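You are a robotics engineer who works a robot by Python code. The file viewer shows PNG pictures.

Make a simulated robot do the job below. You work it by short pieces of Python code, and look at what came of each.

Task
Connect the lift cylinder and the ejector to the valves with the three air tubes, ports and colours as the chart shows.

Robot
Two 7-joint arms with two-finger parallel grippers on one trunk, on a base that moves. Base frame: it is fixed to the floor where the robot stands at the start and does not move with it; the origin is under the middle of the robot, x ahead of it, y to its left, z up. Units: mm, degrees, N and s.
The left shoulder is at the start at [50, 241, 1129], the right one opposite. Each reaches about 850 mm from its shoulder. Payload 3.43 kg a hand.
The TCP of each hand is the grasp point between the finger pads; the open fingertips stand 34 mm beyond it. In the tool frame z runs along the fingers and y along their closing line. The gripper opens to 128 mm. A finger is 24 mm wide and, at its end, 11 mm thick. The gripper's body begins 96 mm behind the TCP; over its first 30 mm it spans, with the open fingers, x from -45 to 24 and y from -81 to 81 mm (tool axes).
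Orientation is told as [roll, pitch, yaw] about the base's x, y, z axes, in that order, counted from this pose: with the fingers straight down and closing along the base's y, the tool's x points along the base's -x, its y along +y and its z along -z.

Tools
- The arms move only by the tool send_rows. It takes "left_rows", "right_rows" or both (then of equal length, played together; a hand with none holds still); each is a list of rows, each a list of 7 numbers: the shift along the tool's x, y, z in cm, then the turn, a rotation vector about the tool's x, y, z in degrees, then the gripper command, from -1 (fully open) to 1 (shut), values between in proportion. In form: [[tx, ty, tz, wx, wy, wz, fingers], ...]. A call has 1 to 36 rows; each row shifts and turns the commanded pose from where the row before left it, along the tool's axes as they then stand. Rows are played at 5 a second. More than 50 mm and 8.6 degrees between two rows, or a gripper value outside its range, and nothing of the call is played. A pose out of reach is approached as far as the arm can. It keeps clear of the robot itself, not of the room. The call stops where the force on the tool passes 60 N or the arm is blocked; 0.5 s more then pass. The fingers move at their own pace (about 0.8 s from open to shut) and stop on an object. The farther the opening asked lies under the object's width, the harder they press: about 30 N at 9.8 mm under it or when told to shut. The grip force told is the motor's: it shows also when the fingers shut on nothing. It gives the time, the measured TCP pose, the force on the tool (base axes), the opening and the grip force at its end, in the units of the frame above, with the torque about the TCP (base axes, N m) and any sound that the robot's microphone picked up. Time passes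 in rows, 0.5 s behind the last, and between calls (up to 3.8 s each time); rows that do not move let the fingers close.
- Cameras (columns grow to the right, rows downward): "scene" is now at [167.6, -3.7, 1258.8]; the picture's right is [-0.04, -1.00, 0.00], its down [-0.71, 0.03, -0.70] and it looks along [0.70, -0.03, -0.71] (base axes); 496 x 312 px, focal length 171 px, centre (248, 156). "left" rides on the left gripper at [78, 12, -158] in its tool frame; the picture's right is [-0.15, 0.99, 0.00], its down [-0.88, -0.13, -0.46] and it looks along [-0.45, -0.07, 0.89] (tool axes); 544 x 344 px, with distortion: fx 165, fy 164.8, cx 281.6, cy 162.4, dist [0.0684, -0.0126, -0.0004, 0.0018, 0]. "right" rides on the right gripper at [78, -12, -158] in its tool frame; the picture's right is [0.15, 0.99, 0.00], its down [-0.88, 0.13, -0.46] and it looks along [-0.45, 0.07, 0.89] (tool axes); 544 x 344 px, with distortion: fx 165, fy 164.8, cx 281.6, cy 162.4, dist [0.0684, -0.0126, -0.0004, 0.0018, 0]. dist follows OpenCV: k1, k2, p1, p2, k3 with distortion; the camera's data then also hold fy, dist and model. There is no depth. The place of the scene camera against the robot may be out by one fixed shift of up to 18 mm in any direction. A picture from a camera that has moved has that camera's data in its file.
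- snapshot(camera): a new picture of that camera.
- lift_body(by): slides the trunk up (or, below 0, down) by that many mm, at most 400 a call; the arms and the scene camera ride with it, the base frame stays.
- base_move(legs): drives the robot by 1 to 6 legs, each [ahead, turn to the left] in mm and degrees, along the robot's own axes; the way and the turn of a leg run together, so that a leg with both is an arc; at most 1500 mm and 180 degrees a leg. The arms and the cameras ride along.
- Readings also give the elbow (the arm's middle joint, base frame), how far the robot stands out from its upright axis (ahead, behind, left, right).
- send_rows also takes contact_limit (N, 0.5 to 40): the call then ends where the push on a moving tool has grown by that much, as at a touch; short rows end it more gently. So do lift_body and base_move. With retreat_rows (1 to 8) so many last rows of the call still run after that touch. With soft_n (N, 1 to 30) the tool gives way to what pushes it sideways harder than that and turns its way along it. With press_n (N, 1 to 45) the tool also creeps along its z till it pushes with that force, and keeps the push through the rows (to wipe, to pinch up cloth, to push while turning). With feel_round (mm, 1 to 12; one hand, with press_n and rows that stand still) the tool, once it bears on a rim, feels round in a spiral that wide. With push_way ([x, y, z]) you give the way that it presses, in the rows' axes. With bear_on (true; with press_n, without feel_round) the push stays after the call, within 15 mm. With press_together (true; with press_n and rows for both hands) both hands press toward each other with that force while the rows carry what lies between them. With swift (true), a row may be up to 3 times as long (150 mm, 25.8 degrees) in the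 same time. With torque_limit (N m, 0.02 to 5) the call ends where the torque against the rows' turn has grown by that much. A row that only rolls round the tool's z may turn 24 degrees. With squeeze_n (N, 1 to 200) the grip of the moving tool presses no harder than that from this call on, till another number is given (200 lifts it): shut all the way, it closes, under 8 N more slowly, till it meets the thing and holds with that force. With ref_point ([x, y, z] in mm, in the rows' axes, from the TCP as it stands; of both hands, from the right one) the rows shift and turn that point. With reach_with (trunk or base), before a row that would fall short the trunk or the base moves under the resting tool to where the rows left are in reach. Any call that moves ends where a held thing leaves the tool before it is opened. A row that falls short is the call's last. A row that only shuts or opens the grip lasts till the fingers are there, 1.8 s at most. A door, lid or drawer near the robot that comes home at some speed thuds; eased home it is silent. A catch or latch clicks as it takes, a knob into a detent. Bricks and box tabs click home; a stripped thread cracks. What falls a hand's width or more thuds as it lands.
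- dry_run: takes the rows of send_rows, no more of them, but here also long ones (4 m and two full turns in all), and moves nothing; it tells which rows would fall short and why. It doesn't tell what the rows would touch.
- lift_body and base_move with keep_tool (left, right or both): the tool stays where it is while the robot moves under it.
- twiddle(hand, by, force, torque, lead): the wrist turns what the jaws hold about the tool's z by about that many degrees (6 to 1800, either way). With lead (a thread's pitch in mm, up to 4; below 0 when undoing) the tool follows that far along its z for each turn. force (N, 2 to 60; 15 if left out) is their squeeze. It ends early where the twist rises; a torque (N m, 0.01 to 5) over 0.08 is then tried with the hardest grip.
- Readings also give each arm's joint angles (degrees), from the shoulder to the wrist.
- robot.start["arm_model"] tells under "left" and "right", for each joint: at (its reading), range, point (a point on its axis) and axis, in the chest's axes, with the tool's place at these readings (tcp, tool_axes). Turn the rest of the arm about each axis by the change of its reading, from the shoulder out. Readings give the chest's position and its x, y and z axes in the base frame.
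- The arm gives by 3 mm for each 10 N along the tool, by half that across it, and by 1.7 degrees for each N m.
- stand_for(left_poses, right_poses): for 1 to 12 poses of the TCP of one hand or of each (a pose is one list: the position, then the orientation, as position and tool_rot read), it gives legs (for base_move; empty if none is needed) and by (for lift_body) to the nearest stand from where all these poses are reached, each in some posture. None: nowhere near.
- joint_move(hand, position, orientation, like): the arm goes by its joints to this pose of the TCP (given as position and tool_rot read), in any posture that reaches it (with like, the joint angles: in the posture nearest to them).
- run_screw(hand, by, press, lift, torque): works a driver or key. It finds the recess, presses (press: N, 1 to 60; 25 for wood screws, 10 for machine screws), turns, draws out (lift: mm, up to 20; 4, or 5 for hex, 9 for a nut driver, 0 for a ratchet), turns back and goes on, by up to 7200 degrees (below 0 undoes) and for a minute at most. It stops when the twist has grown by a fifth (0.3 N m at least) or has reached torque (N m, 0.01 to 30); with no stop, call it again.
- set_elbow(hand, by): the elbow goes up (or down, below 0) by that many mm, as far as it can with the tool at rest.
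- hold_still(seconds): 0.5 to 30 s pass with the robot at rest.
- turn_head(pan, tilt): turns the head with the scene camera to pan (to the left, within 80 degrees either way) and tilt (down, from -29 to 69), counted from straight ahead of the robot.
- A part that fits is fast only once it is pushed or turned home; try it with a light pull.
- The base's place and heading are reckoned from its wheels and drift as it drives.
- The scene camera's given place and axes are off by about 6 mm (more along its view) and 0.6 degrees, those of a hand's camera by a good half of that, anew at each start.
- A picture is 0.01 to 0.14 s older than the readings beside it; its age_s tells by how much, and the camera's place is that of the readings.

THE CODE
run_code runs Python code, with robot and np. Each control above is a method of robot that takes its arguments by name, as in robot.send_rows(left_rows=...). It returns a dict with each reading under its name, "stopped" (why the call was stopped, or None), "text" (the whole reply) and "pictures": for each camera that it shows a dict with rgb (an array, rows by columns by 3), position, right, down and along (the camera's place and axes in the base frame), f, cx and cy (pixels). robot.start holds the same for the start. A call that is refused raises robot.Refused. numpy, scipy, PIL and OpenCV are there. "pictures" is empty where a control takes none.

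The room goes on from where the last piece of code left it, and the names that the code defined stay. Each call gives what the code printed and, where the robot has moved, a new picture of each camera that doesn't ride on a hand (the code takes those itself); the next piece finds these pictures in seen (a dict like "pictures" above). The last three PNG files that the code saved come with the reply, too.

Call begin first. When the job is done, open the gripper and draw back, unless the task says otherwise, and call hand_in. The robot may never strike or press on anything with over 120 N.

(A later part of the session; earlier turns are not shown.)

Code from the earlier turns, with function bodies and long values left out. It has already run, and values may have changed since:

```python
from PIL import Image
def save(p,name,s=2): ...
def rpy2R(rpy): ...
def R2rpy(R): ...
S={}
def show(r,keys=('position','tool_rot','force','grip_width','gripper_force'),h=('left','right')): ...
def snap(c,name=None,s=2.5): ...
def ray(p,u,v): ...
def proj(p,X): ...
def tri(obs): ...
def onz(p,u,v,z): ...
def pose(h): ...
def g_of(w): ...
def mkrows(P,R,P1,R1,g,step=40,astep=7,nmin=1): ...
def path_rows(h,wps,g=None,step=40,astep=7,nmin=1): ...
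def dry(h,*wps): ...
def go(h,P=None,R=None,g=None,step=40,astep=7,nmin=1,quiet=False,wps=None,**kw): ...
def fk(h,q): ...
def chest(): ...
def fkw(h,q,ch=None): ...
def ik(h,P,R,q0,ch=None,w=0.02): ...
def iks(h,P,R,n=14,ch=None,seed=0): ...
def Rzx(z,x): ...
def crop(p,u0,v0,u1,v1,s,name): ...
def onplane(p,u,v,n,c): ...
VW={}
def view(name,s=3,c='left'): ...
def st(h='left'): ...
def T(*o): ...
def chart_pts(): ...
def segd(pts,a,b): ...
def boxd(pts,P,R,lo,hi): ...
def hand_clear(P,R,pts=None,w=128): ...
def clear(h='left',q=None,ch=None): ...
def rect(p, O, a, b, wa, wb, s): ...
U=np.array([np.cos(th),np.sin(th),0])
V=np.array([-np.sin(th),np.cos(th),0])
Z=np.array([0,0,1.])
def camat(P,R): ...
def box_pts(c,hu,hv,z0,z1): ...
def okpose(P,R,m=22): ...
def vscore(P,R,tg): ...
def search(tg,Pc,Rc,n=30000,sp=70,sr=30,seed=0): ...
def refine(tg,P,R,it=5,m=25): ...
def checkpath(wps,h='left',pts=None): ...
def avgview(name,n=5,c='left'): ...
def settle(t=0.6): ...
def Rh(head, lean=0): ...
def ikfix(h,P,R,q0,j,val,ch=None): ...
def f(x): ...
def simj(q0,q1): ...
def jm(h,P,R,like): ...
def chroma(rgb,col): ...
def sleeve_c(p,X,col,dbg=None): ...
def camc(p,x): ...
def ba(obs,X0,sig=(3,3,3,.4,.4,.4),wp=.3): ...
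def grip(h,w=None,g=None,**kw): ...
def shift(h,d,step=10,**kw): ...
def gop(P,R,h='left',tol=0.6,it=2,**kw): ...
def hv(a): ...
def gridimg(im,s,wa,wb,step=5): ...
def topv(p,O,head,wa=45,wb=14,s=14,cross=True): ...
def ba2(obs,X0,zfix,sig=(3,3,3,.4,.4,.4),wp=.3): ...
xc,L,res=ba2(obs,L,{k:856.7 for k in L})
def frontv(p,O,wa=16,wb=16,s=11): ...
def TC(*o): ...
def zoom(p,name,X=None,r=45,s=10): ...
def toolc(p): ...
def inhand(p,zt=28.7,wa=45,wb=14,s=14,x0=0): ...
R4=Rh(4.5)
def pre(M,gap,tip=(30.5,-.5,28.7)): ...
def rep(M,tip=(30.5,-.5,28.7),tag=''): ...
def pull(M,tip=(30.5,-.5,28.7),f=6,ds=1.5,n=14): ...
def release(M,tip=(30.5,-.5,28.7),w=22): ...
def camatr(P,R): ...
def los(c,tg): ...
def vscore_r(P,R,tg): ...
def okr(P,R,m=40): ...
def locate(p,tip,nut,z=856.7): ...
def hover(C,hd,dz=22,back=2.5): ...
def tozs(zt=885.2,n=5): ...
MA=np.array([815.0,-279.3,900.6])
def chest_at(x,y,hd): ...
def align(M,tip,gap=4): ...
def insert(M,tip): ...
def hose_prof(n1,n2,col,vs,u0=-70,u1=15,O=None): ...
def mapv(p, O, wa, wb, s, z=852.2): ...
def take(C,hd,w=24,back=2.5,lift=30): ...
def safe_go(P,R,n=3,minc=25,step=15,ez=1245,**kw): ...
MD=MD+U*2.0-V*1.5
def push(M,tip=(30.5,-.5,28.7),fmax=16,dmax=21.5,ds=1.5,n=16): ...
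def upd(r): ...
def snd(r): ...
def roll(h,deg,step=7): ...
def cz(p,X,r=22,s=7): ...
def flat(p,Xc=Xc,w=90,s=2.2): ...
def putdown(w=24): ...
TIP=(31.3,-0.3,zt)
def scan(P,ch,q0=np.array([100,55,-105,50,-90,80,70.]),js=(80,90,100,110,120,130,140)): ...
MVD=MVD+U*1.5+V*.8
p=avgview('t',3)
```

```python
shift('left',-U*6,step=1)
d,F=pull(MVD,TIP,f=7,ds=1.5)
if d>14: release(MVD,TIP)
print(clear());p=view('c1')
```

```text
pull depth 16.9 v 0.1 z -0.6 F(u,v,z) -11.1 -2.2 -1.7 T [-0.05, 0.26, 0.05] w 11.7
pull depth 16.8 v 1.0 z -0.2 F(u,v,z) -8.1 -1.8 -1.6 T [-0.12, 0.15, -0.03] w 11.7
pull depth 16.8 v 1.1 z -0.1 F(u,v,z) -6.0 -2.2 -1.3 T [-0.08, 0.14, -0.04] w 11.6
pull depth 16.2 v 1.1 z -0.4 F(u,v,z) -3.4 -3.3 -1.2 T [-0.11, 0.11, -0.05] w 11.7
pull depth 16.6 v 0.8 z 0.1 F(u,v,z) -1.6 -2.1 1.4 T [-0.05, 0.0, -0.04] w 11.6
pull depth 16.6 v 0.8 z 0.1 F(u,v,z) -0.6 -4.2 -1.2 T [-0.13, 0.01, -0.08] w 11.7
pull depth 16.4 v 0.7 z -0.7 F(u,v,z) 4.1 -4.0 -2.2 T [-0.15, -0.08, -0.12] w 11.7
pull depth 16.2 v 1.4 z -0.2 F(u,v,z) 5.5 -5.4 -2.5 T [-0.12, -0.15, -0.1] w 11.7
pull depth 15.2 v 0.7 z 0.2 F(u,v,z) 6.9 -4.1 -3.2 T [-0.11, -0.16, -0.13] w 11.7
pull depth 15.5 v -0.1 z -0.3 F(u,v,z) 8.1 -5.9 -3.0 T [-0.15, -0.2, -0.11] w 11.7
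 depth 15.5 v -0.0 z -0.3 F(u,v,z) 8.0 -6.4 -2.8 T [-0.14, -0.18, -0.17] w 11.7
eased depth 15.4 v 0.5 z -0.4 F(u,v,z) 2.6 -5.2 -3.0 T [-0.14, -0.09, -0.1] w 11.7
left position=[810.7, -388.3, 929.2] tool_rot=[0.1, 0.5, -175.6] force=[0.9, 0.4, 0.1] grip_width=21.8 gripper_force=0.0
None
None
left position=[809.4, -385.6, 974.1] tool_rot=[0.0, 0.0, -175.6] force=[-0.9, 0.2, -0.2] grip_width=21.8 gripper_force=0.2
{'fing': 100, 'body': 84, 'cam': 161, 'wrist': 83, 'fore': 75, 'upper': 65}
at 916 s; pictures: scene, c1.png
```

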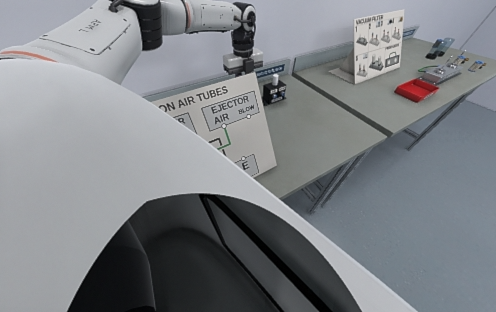

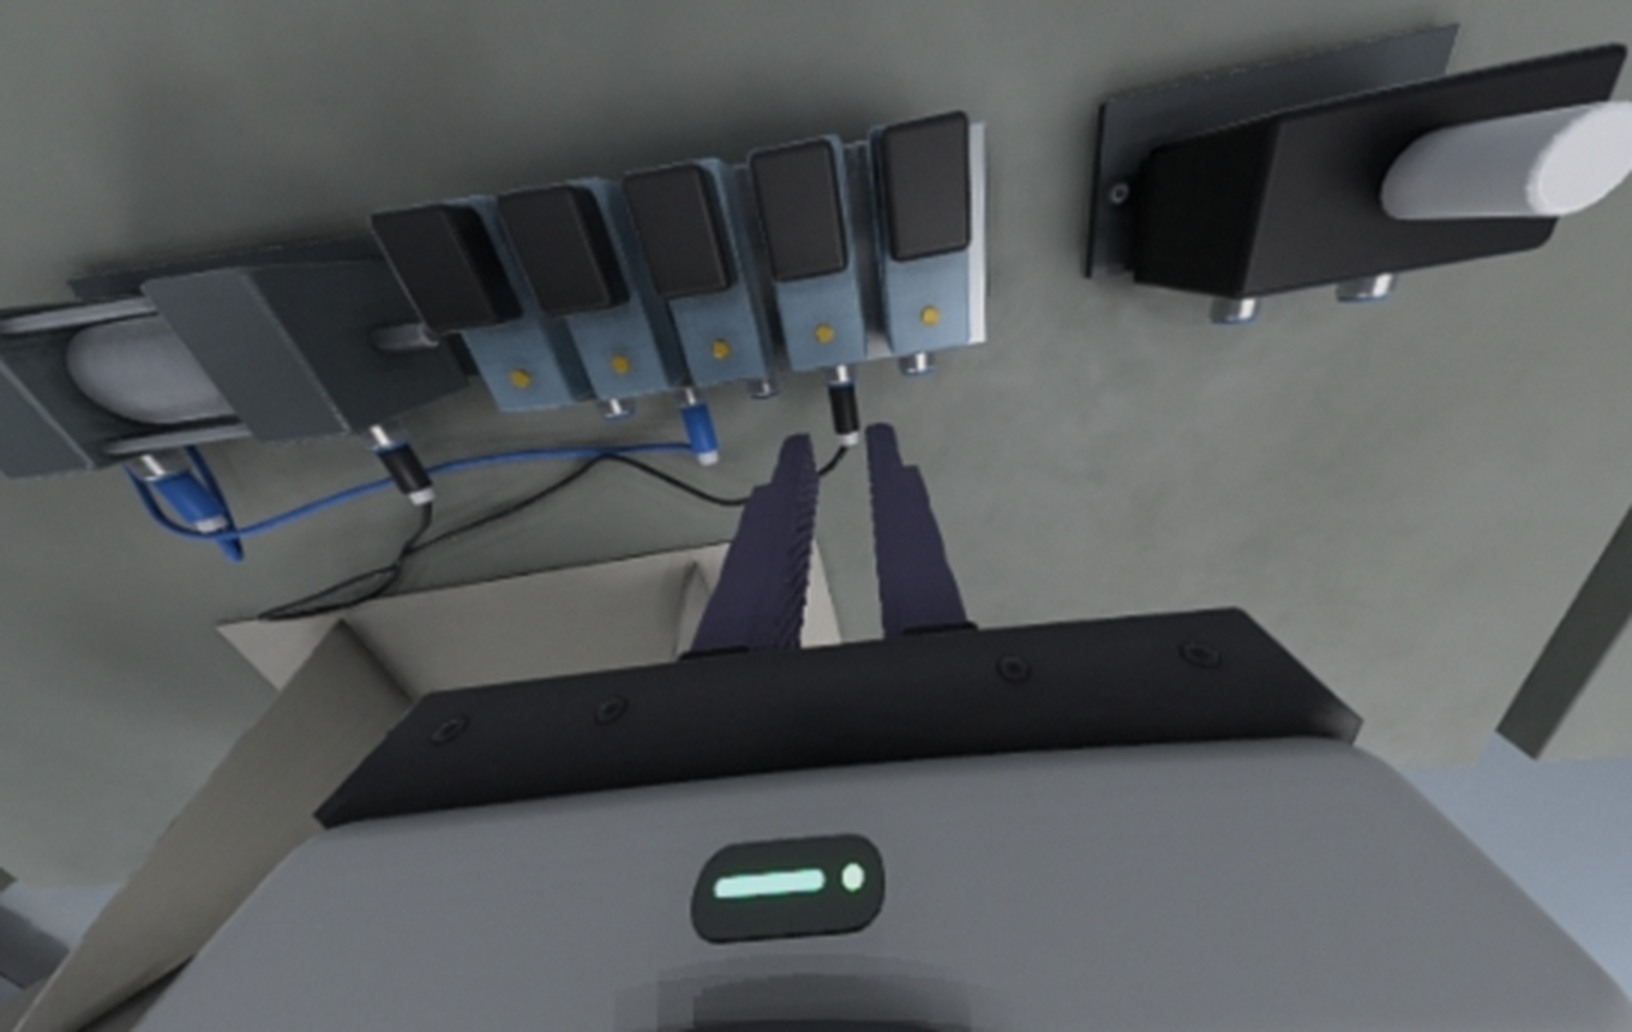

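```python
ok=safe_go([780,-388,985.],R4,n=1,contact_limit=8);settle(.6)
p=avgview('t',4);a=topv(p,MVD,4.5,wa=45,wb=14,s=12)
MAIR=MVD-V*169;print(MAIR);b=topv(p,MAIR,4.5,wa=45,wb=14,s=12)
if ok: ok=safe_go([772,-317,985.],R4,n=2,contact_limit=8);settle(.6)
p=avgview('t',4);c=topv(p,MVD+V*72,4.5,wa=45,wb=14,s=12)
if ok: ok=safe_go([765,-168,985.],R4,n=5,contact_limit=8);settle(.6)
p=avgview('t',4);d=topv(p,MD,4.5,wa=45,wb=14,s=12)
Image.fromarray(np.vstack([a,b,c,d])).save('c1.png');st()
```

```text
[776.0, -387.5, 984.9] {'fing': 73, 'body': 55, 'cam': 131, 'wrist': 55, 'fore': 79, 'upper': 73} elb 1268.7
[ 839.6 -555.9  900.6]
[776.5, -352.3, 983.3] {'fing': 66, 'body': 51, 'cam': 131, 'wrist': 52, 'fore': 82, 'upper': 71} elb 1266.1
[771.3, -318.9, 987.0] {'fing': 66, 'body': 50, 'cam': 130, 'wrist': 53, 'fore': 85, 'upper': 67} elb 1264.6
[769.9, -288.3, 987.1] {'fing': 66, 'body': 51, 'cam': 132, 'wrist': 54, 'fore': 85, 'upper': 61} elb 1255.0
[768.7, -259.7, 984.3] {'fing': 66, 'body': 52, 'cam': 133, 'wrist': 56, 'fore': 79, 'upper': 53} elb 1249.1
[766.5, -227.2, 986.3] {'fing': 68, 'body': 53, 'cam': 134, 'wrist': 57, 'fore': 68, 'upper': 43} elb 1231.8
[766.9, -197.9, 985.3] {'fing': 71, 'body': 55, 'cam': 138, 'wrist': 60, 'fore': 58, 'upper': 36} elb 1222.4
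[765.0, -170.5, 986.4] {'fing': 74, 'body': 59, 'cam': 138, 'wrist': 60, 'fore': 44, 'upper': 29} elb 1206.4
q [114.8, 98.0, -111.9, 102.4, -92.9, 93.4, 80.1] elbow [666.1, 115.8, 1206.4] chest z 1221.8
at 931 s; pictures: scene, c1.png
```

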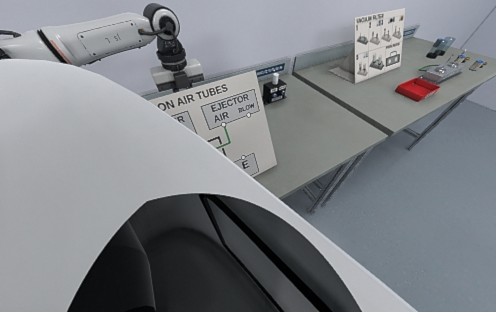

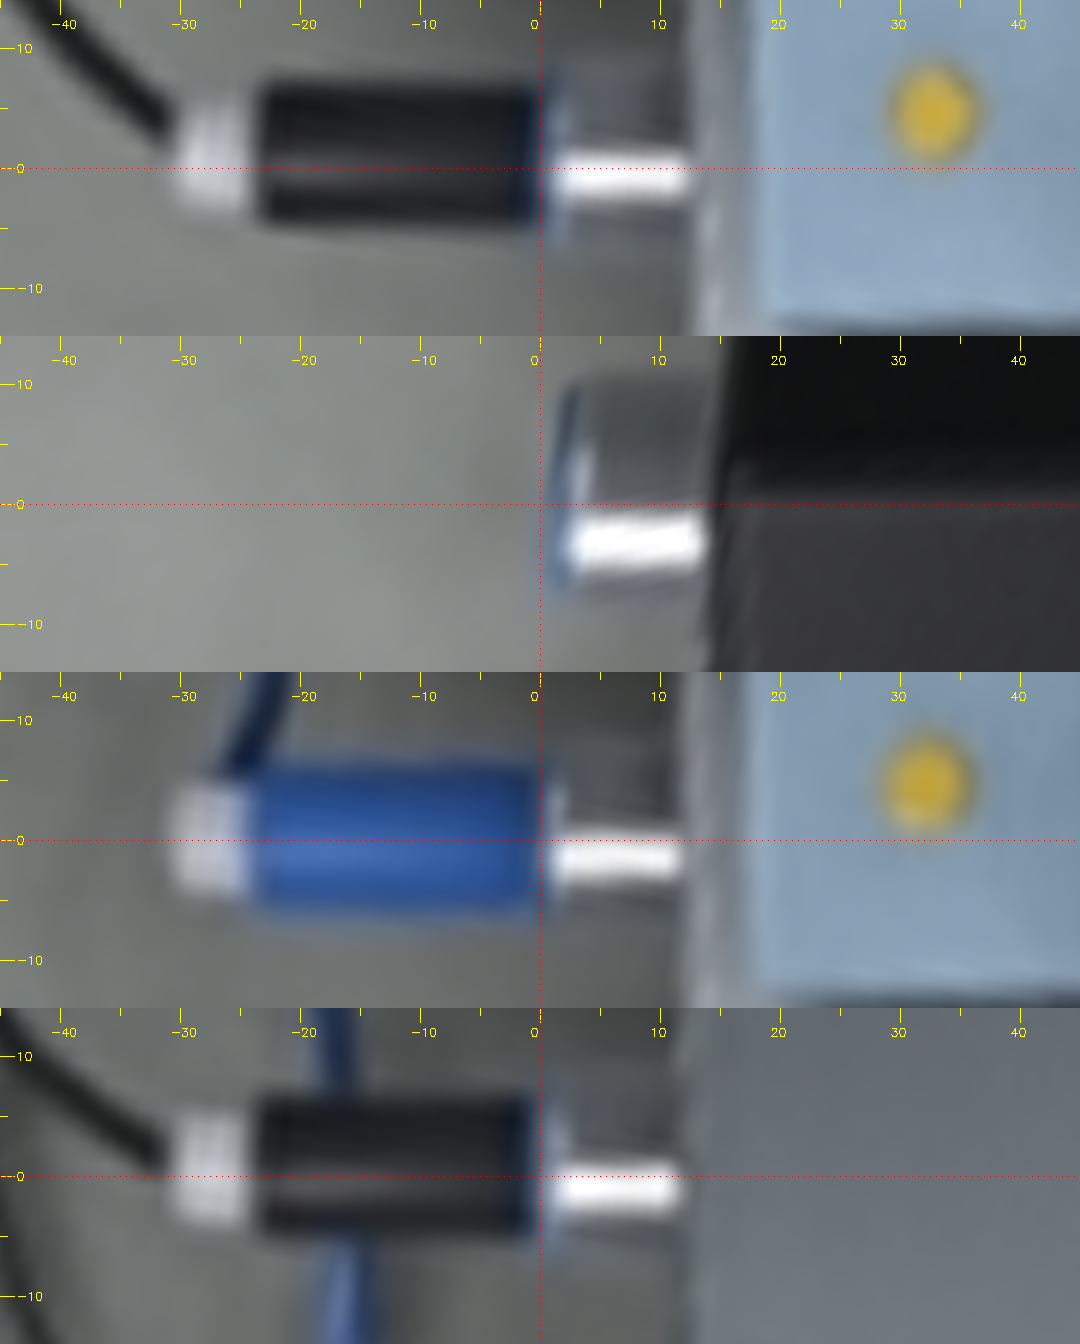

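```python
r=upd(robot.set_elbow(hand='left',by=30));print(r['stopped']);st();print(clear())
ok=safe_go([760,-80,985.],R4,n=3,contact_limit=8);st()
if ok:
    r=upd(robot.set_elbow(hand='left',by=max(1,min(40,1260-S['left_elbow'][2]))));st()
    ok=safe_go([757,130,985.],R4,n=5,contact_limit=8)
st();p=view('c1')
```

```text
None
q [89.6, 97.4, -91.2, 102.4, -90.5, 88.5, 80.2] elbow [669.2, 117.5, 1230.8] chest z 1231.7
{'fing': 74, 'body': 58, 'cam': 138, 'wrist': 60, 'fore': 63, 'upper': 51}
[763.4, -138.7, 984.6] {'fing': 83, 'body': 62, 'cam': 139, 'wrist': 61, 'fore': 63, 'upper': 64} elb 1234.3
[760.5, -109.2, 985.7] {'fing': 77, 'body': 62, 'cam': 141, 'wrist': 63, 'fore': 64, 'upper': 78} elb 1232.9
[760.1, -80.0, 983.9] {'fing': 79, 'body': 65, 'cam': 145, 'wrist': 67, 'fore': 63, 'upper': 90} elb 1232.8
q [87.4, 113.1, -89.8, 109.3, -89.3, 87.4, 70.9] elbow [625.5, 188.9, 1232.8] chest z 1228.7
q [74.9, 113.4, -82.2, 109.3, -86.0, 82.2, 70.7] elbow [625.1, 185.4, 1257.4] chest z 1226.5
[760.0, -38.2, 984.3] {'fing': 82, 'body': 66, 'cam': 148, 'wrist': 69, 'fore': 76, 'upper': 122} elb 1268.2
[759.8, 3.7, 986.0] {'fing': 84, 'body': 69, 'cam': 150, 'wrist': 73, 'fore': 80, 'upper': 142} elb 1269.0
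[757.5, 47.8, 983.3] {'fing': 86, 'body': 71, 'cam': 154, 'wrist': 76, 'fore': 85, 'upper': 158} elb 1275.5
[759.6, 87.5, 984.5] {'fing': 94, 'body': 79, 'cam': 159, 'wrist': 82, 'fore': 98, 'upper': 169} elb 1277.9
[755.7, 130.3, 985.7] {'fing': 115, 'body': 83, 'cam': 162, 'wrist': 97, 'fore': 114, 'upper': 178} elb 1276.7
q [76.8, 142.7, -90.7, 106.7, -82.6, 78.7, 38.3] elbow [497.8, 273.9, 1276.7] chest z 1224.9
at 950 s; pictures: scene, c1.png
```

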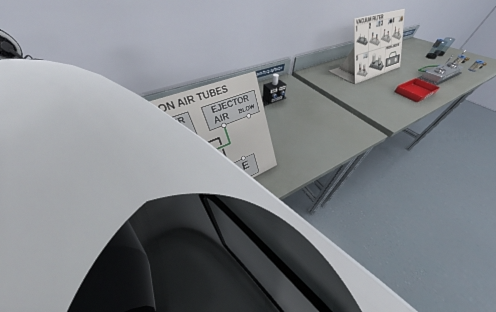

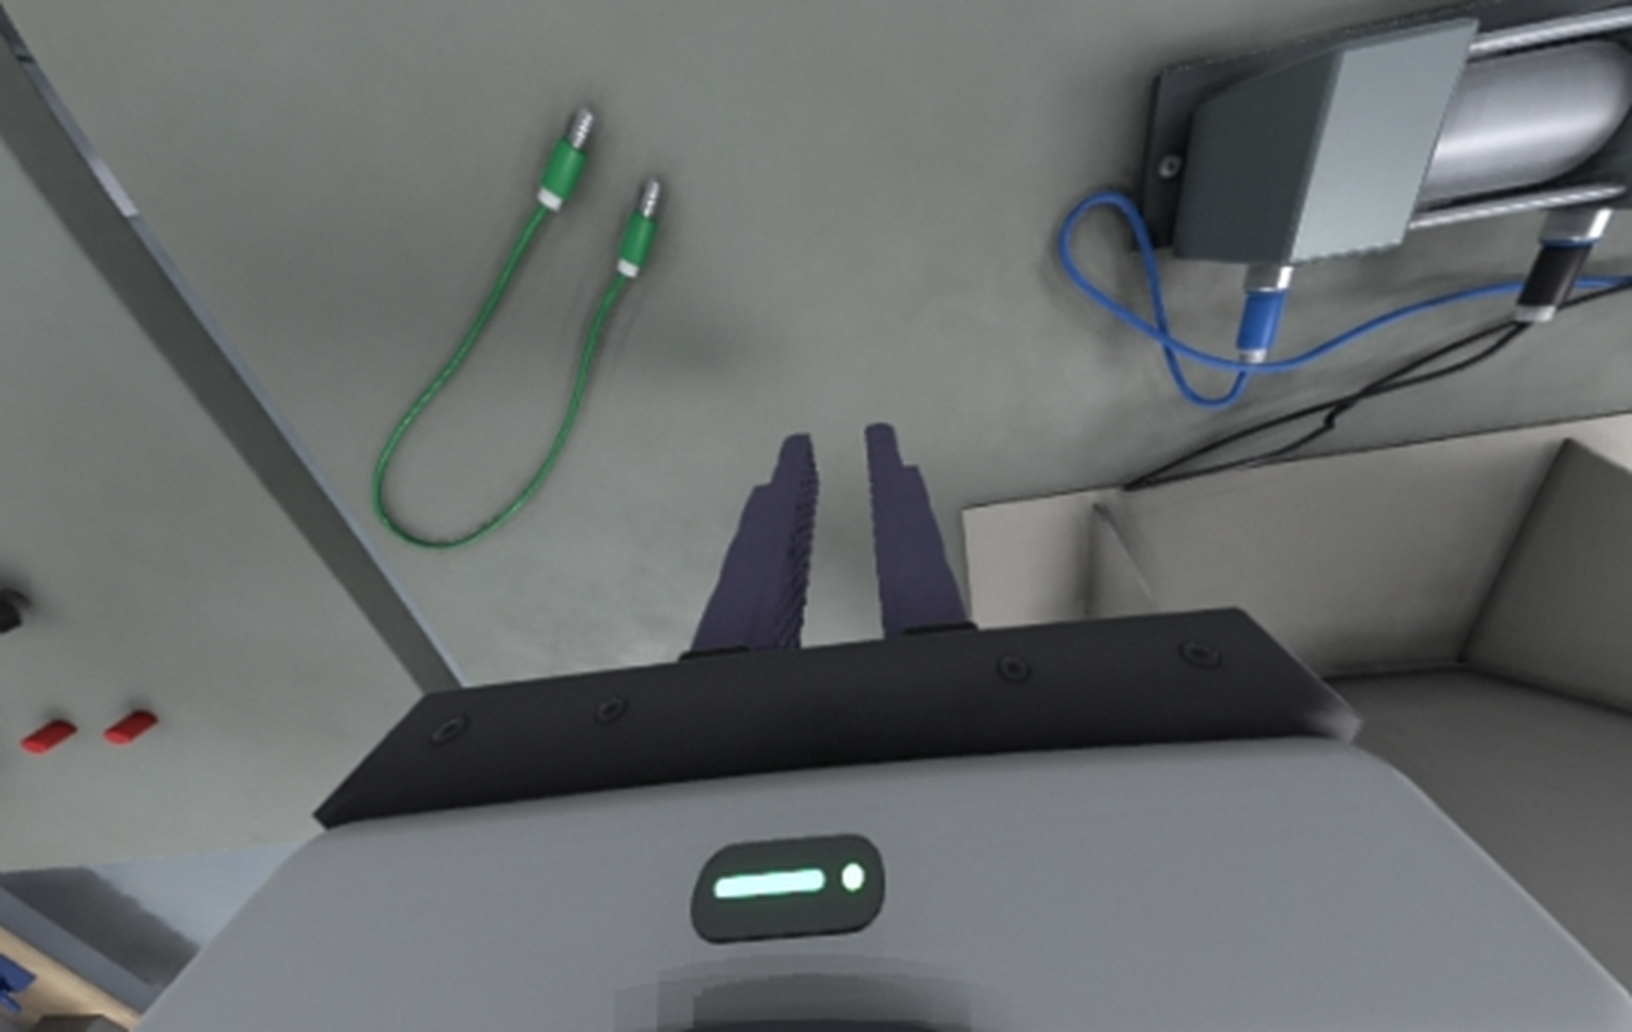

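```python
r=upd(robot.base_move(legs=[[0,28]],keep_tool='left'));print(r['stopped'],S['robot x, y, heading']);settle();st();show(S,h='left');print(clear())
p=view('c1')
```

```text
None [138.1, -41.5, -42.6]
q [73.0, 96.0, -75.7, 101.6, -89.0, 87.2, 53.0] elbow [541.0, 336.5, 1239.4] chest z 1228.8
left position=[757.1, 126.9, 987.1] tool_rot=[-0.3, 0.1, -175.4] force=[-0.3, 0.0, 1.0] grip_width=21.8 gripper_force=0.1
{'fing': 113, 'body': 83, 'cam': 162, 'wrist': 96, 'fore': 117, 'upper': 212}
at 956 s; pictures: scene, c1.png
```

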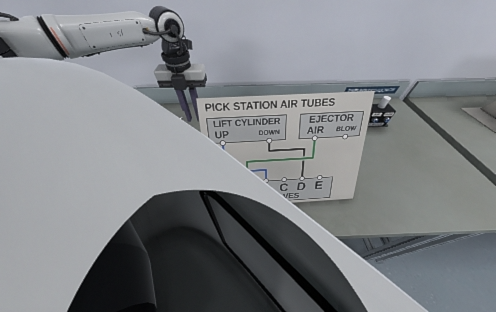

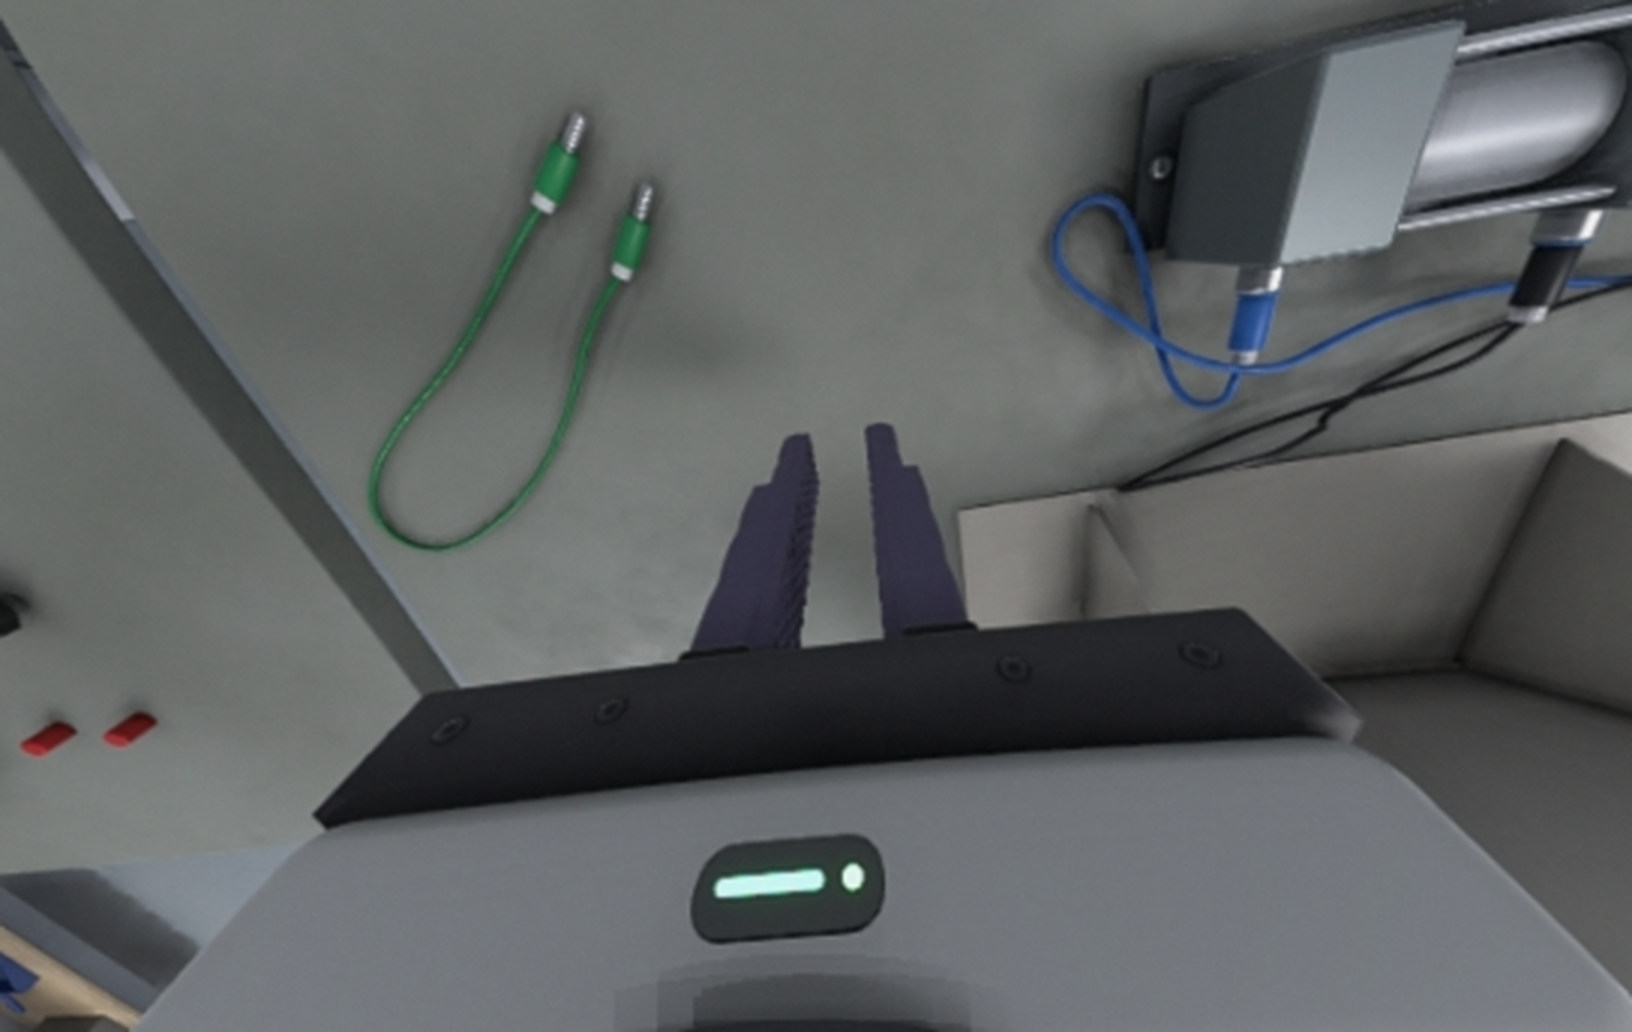

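```python
p=VW['c1']
Cg1,hg1=locate(p,(647,184),(620,272));Cg2,hg2=locate(p,(578,114),(542,205));print(Cg1,hg1,Cg2,hg2)
q=camc(p,xc);px=[(617,280),(598,310),(584,350),(572,400),(550,455),(515,505),(475,538),(435,549),(398,538),(376,510),(378,465),(405,415),(445,372),(480,315),(510,255),(538,213)]
pts=np.array([onz(q,a/3,b/3,852.5) for a,b in px]);print('L',np.linalg.norm(np.diff(pts,axis=0),axis=1).sum())
Pg=Cg1-hv(hg1)*2.5;Pg[2]=910
checkpath([(np.array([Pg[0],Pg[1],960]),Rh(hg1)),(Pg,Rh(hg1))])
```

```text
len 43.7 head -32.9
len 44.0 head -40.7
[837.9 230.6 856.7] -32.868329845063435 [867.1 257.7 856.7] -40.70811238226171
L 508.643802883607
{'fing': 133, 'body': 92, 'cam': 178, 'wrist': 120, 'fore': 135, 'upper': 198, 'dev_fing': 88, 'dev_body': 168, 'dev_cam': 197, 'dev_wrist': 222, 'elbowz': 1226, 'ikok': 0} [ 66.8  91.3 -83.7  71.2 -83.9  74.2 -11.1]
at 956 s; pictures: none, as the robot has not moved
```

```python
grip('left',w=26)
go('left',np.array([Pg[0],Pg[1],955]),Rh(hg1),step=20)
p=hover(Cg1,hg1,22)
```

```text
left position=[757.1, 126.9, 987.1] tool_rot=[-0.3, 0.1, -175.4] force=[-0.1, 0.3, 0.5] grip_width=25.9 gripper_force=0.1
left position=[835.9, 234.7, 955.1] tool_rot=[0.2, -0.1, 147.1] force=[-0.1, -0.1, 0.0] grip_width=25.9 gripper_force=0.1
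left position=[834.0, 232.2, 906.5] tool_rot=[0.0, 0.0, 146.9] force=[-0.3, 0.8, -1.1] grip_width=25.9 gripper_force=0.1
q [63.7, 91.2, -81.0, 71.1, -83.9, 73.9, -11.3] elbow [557.6, 323.6, 1228.2] chest z 1228.8
at 963 s; pictures: scene, c1.png
```

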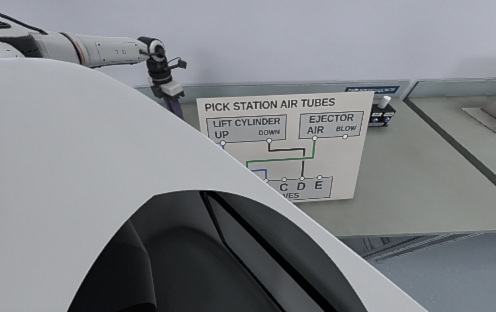

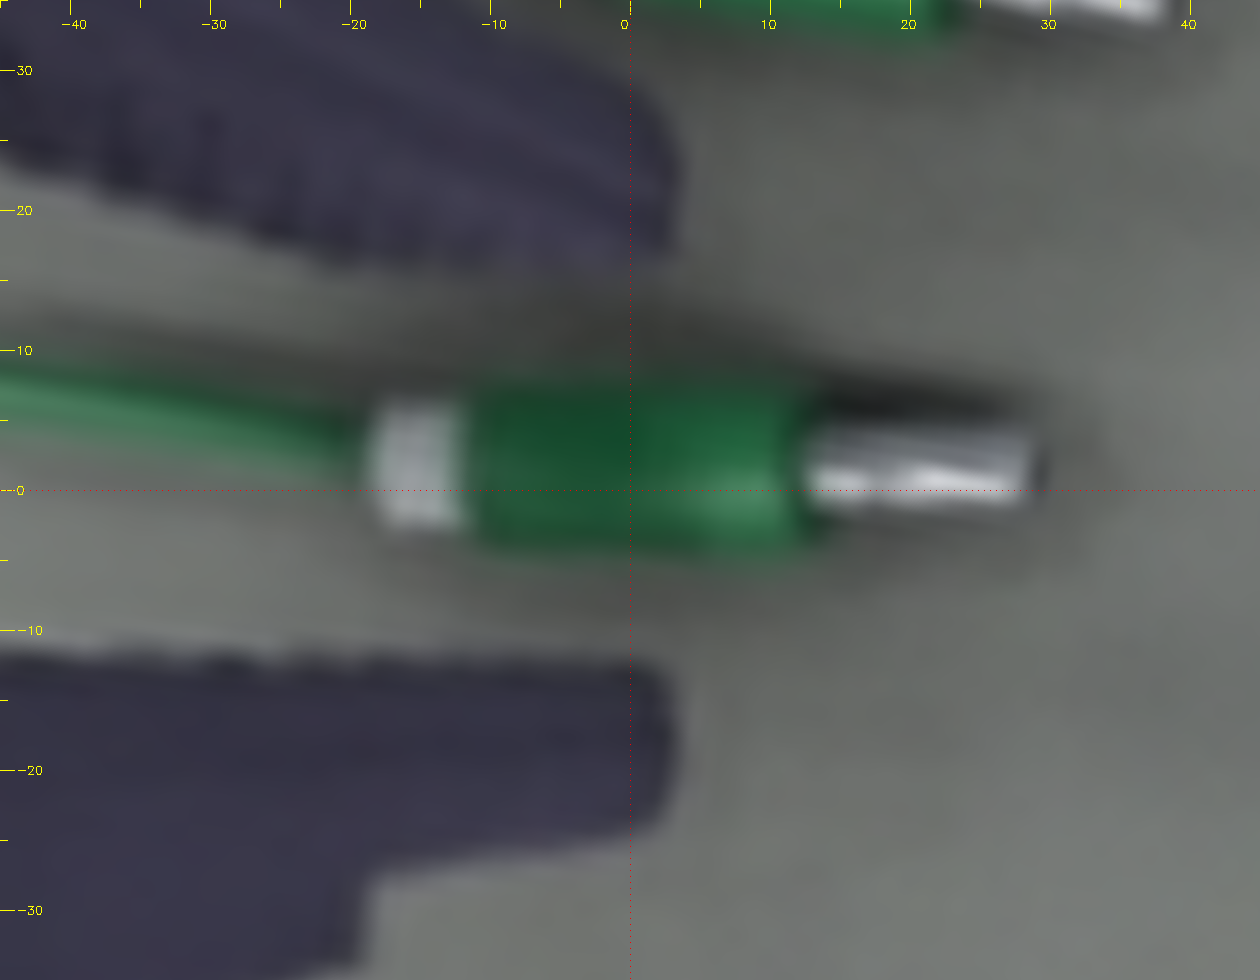

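```python
Cg1=Cg1+hv(hg1)*.3+hv(hg1+90)*1.6
zt=take(Cg1,hg1,w=23);print(zt)
```

```text
left position=[834.1, 232.2, 906.5] tool_rot=[0.0, 0.1, 146.9] force=[-1.4, 0.0, -0.6] grip_width=22.7 gripper_force=0.1
left position=[836.3, 233.0, 902.4] tool_rot=[0.2, 0.2, 146.8] force=[0.6, 0.2, 0.0] grip_width=22.7 gripper_force=0.2
left position=[836.5, 234.0, 888.1] tool_rot=[0.1, 0.2, 147.3] force=[-0.5, -0.2, 0.3] grip_width=22.7 gripper_force=0.0
z 887.7 [-0.5, -0.2, 0.3]
z 885.7 [0.0, -0.3, 0.2]
z 884.6 [0.1, -0.1, 0.3]
z 886.6 [0.2, -0.3, -0.2]
left position=[836.3, 233.8, 883.2] tool_rot=[0.0, 0.1, 147.3] force=[0.1, -0.3, 2.4] grip_width=11.5 gripper_force=29.8
left position=[836.3, 233.8, 883.2] tool_rot=[0.0, 0.1, 147.3] force=[-0.6, 0.4, 3.4] grip_width=11.5 gripper_force=30.0
z at grip 885.2152759360192
left position=[837.1, 234.5, 913.7] tool_rot=[0.0, 0.2, 147.3] force=[-0.3, -0.5, -0.6] grip_width=11.5 gripper_force=29.7
28.51527593601918
at 982 s; pictures: scene, c1.png
```

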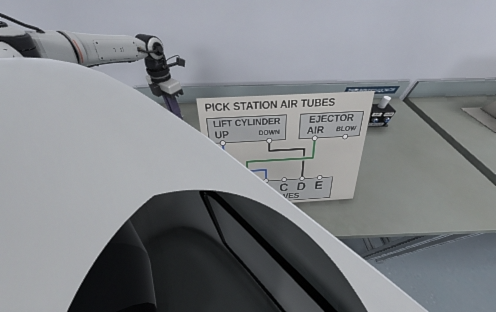

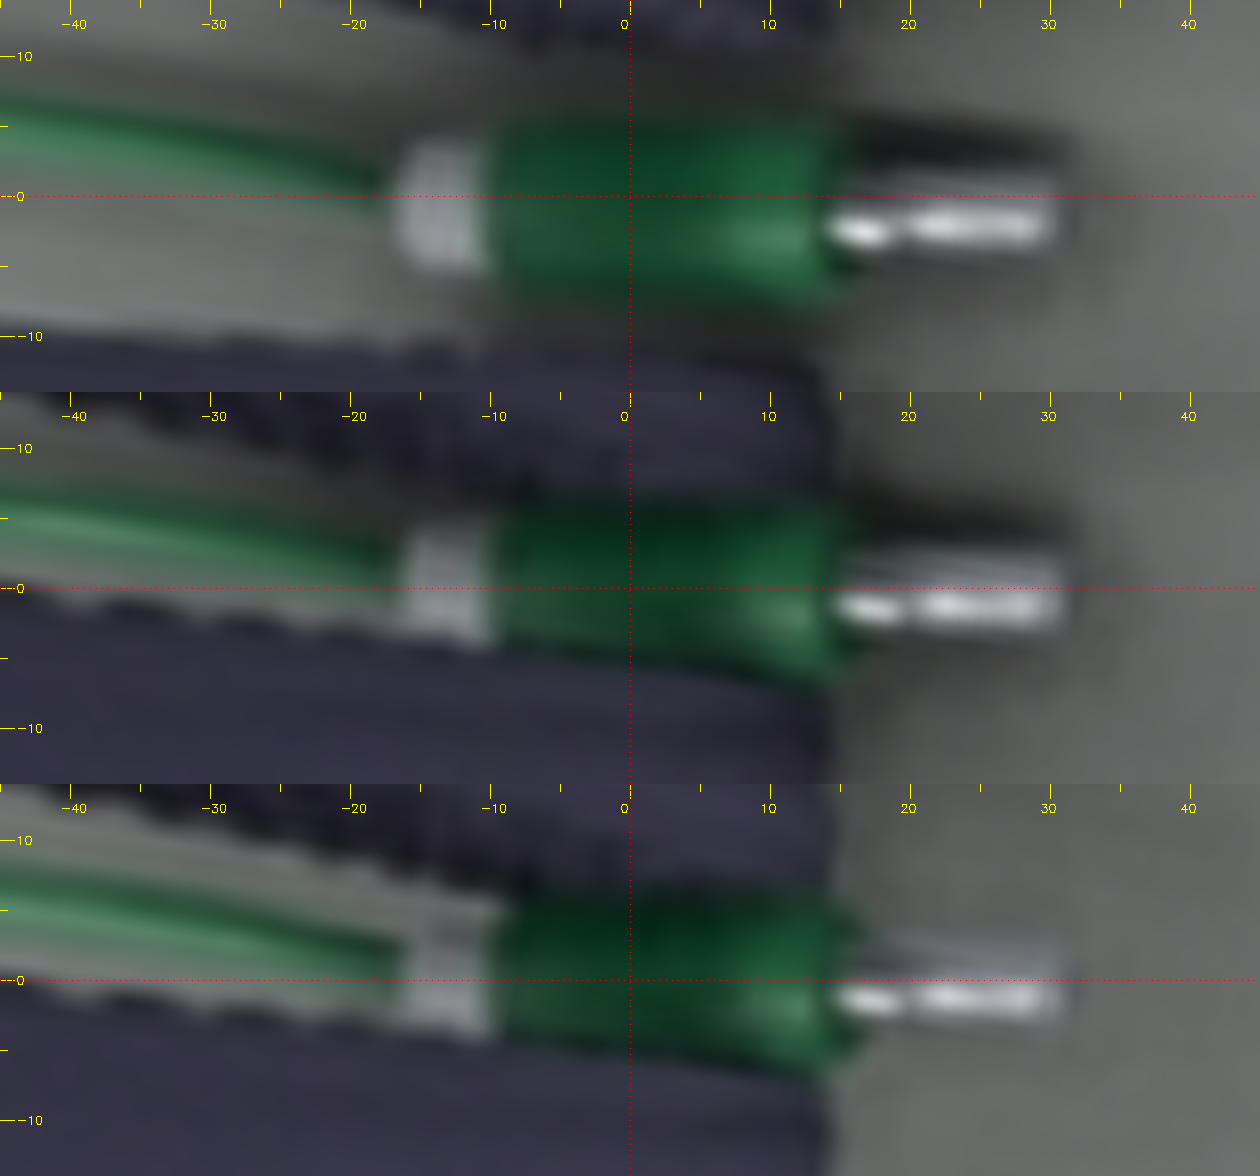

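```python
TIP=(30.4,-0.2,27.8)
w=[(np.array([810,200,975.]),Rh(-15)),(np.array([757,130,985.]),R4)]
checkpath(w)
r=go('left',wps=w,step=12,contact_limit=8);settle();print(clear())
r=upd(robot.base_move(legs=[[0,-19.5]],keep_tool='left'));print(r['stopped'],S['robot x, y, heading']);settle();st();show(S,h='left');print(clear())
p=view('c1')
```

```text
{'fing': 116, 'body': 85, 'cam': 164, 'wrist': 99, 'fore': 119, 'upper': 205, 'dev_fing': 74, 'dev_body': 165, 'dev_cam': 213, 'dev_wrist': 216, 'elbowz': 1232, 'ikok': 0} [ 68.2  96.6 -71.8 101.2 -88.3  86.1  52.2]
left position=[757.5, 129.6, 984.9] tool_rot=[-0.3, 0.0, -176.0] force=[0.0, -0.9, 0.3] grip_width=11.5 gripper_force=29.9
{'fing': 116, 'body': 85, 'cam': 164, 'wrist': 99, 'fore': 119, 'upper': 211}
None [139.8, -39.2, -62.7]
q [67.4, 130.3, -84.4, 107.2, -79.4, 74.7, 42.6] elbow [520.7, 292.5, 1298.1] chest z 1223.7
left position=[758.2, 124.0, 984.8] tool_rot=[-0.1, 0.0, -176.1] force=[-0.3, -0.3, -0.4] grip_width=11.5 gripper_force=30.4
{'fing': 113, 'body': 85, 'cam': 164, 'wrist': 97, 'fore': 117, 'upper': 184}
at 994 s; pictures: scene, c1.png
```

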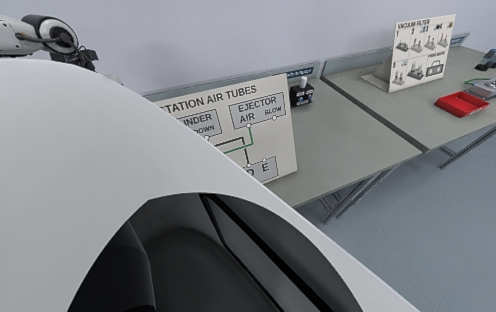

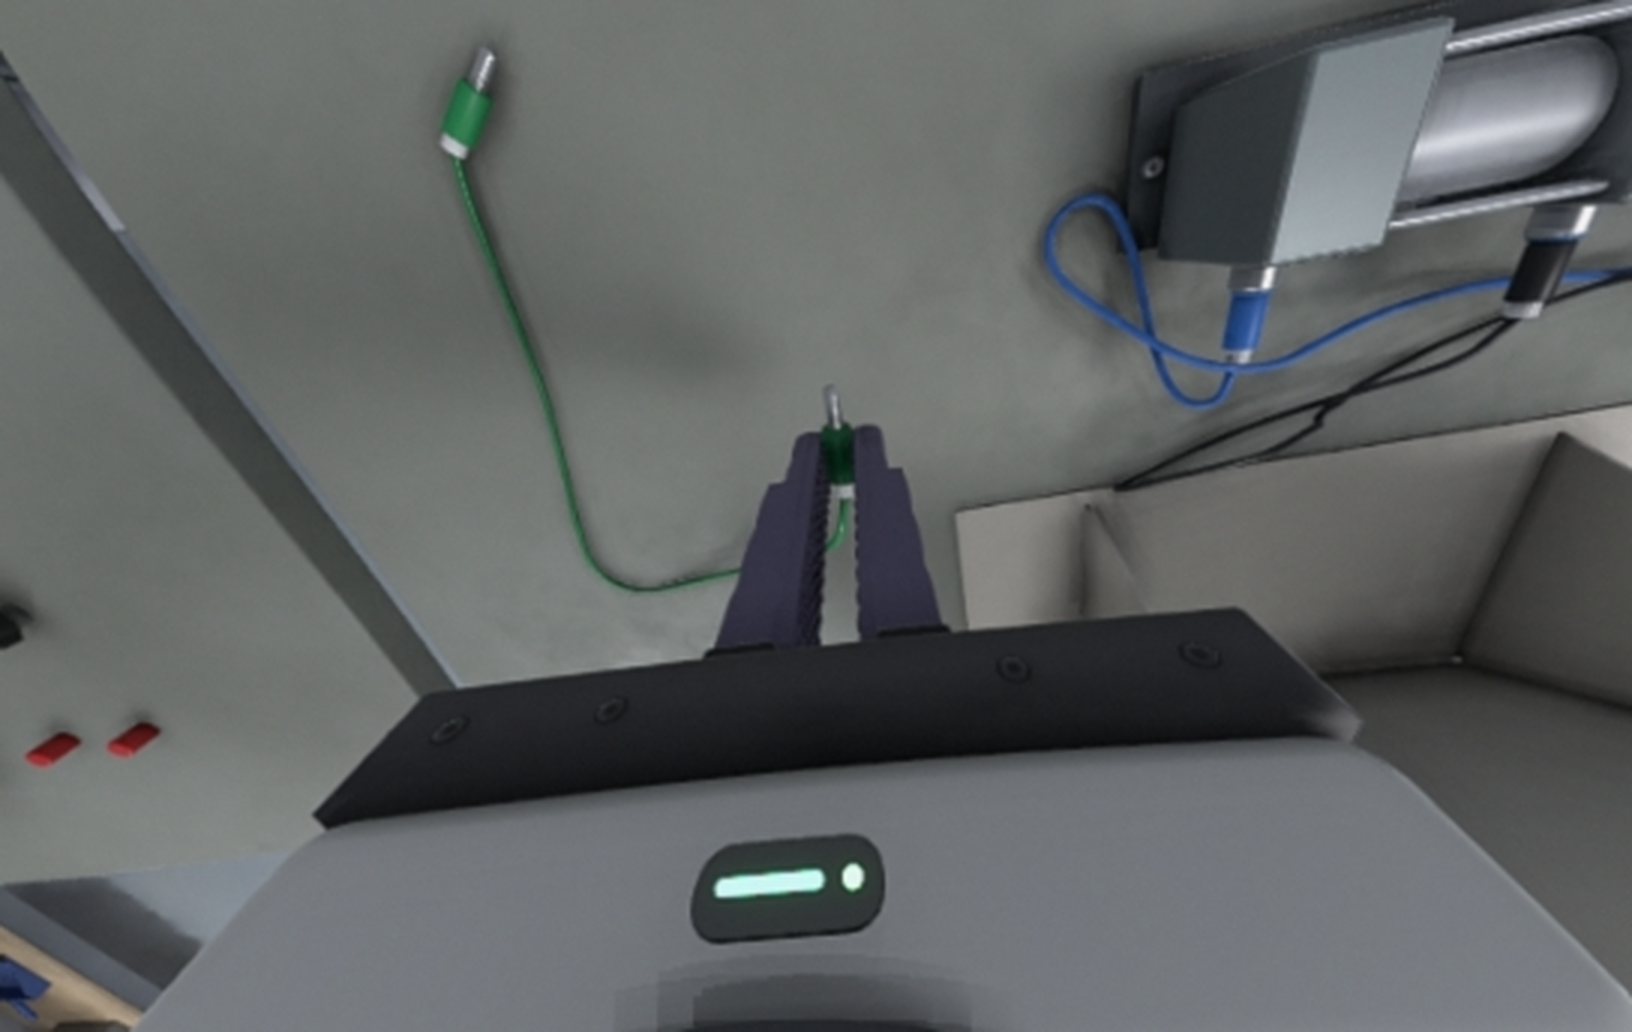

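```python
MVA=MVD+V*108;print(MVA,MA)
Pp=pre(MVA,15,TIP)
ok=safe_go([760,0,985.],R4,n=3,contact_limit=8)
if ok: ok=safe_go([765,-120,985.],R4,n=3,contact_limit=8)
p=view('c2')
if ok: ok=safe_go([Pp[0],Pp[1],985.],R4,n=6,contact_limit=8)
st();show(S,h='left');p=view('c1')
```

```text
[ 817.8 -279.8  900.6] [ 815.  -279.3  900.6]
[758.4, 84.3, 986.0] {'fing': 92, 'body': 77, 'cam': 158, 'wrist': 81, 'fore': 100, 'upper': 175} elb 1297.0
[760.3, 41.2, 983.4] {'fing': 88, 'body': 73, 'cam': 156, 'wrist': 78, 'fore': 90, 'upper': 160} elb 1284.4
[759.7, 0.3, 985.4] {'fing': 85, 'body': 70, 'cam': 151, 'wrist': 73, 'fore': 84, 'upper': 144} elb 1275.0
[760.3, -40.9, 983.9] {'fing': 82, 'body': 66, 'cam': 147, 'wrist': 68, 'fore': 78, 'upper': 124} elb 1263.5
[763.0, -78.7, 985.3] {'fing': 83, 'body': 67, 'cam': 146, 'wrist': 68, 'fore': 74, 'upper': 99} elb 1247.6
[765.9, -121.3, 986.1] {'fing': 84, 'body': 67, 'cam': 145, 'wrist': 67, 'fore': 64, 'upper': 69} elb 1227.1
[766.3, -148.5, 986.5] {'fing': 87, 'body': 67, 'cam': 144, 'wrist': 66, 'fore': 56, 'upper': 48} elb 1216.3
[768.2, -174.6, 986.0] {'fing': 75, 'body': 60, 'cam': 142, 'wrist': 63, 'fore': 82, 'upper': 67} elb 1255.6
[770.8, -202.9, 985.1] {'fing': 74, 'body': 59, 'cam': 142, 'wrist': 64, 'fore': 85, 'upper': 63} elb 1259.5
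[769.3, -228.7, 984.0] {'fing': 70, 'body': 55, 'cam': 136, 'wrist': 60, 'fore': 87, 'upper': 67} elb 1265.5
[772.1, -257.8, 985.9] {'fing': 71, 'body': 56, 'cam': 137, 'wrist': 59, 'fore': 88, 'upper': 71} elb 1269.2
[771.8, -282.3, 984.0] {'fing': 69, 'body': 54, 'cam': 135, 'wrist': 57, 'fore': 86, 'upper': 73} elb 1271.9
q [109.7, 60.3, -120.7, 77.7, -77.6, 79.2, 80.8] elbow [684.4, 0.5, 1271.9] chest z 1224.6
left position=[771.8, -282.3, 984.0] tool_rot=[-0.2, 0.1, -175.4] force=[-0.3, 0.9, 0.4] grip_width=11.5 gripper_force=29.7
at 1017 s; pictures: scene, c2.png, c1.png
```

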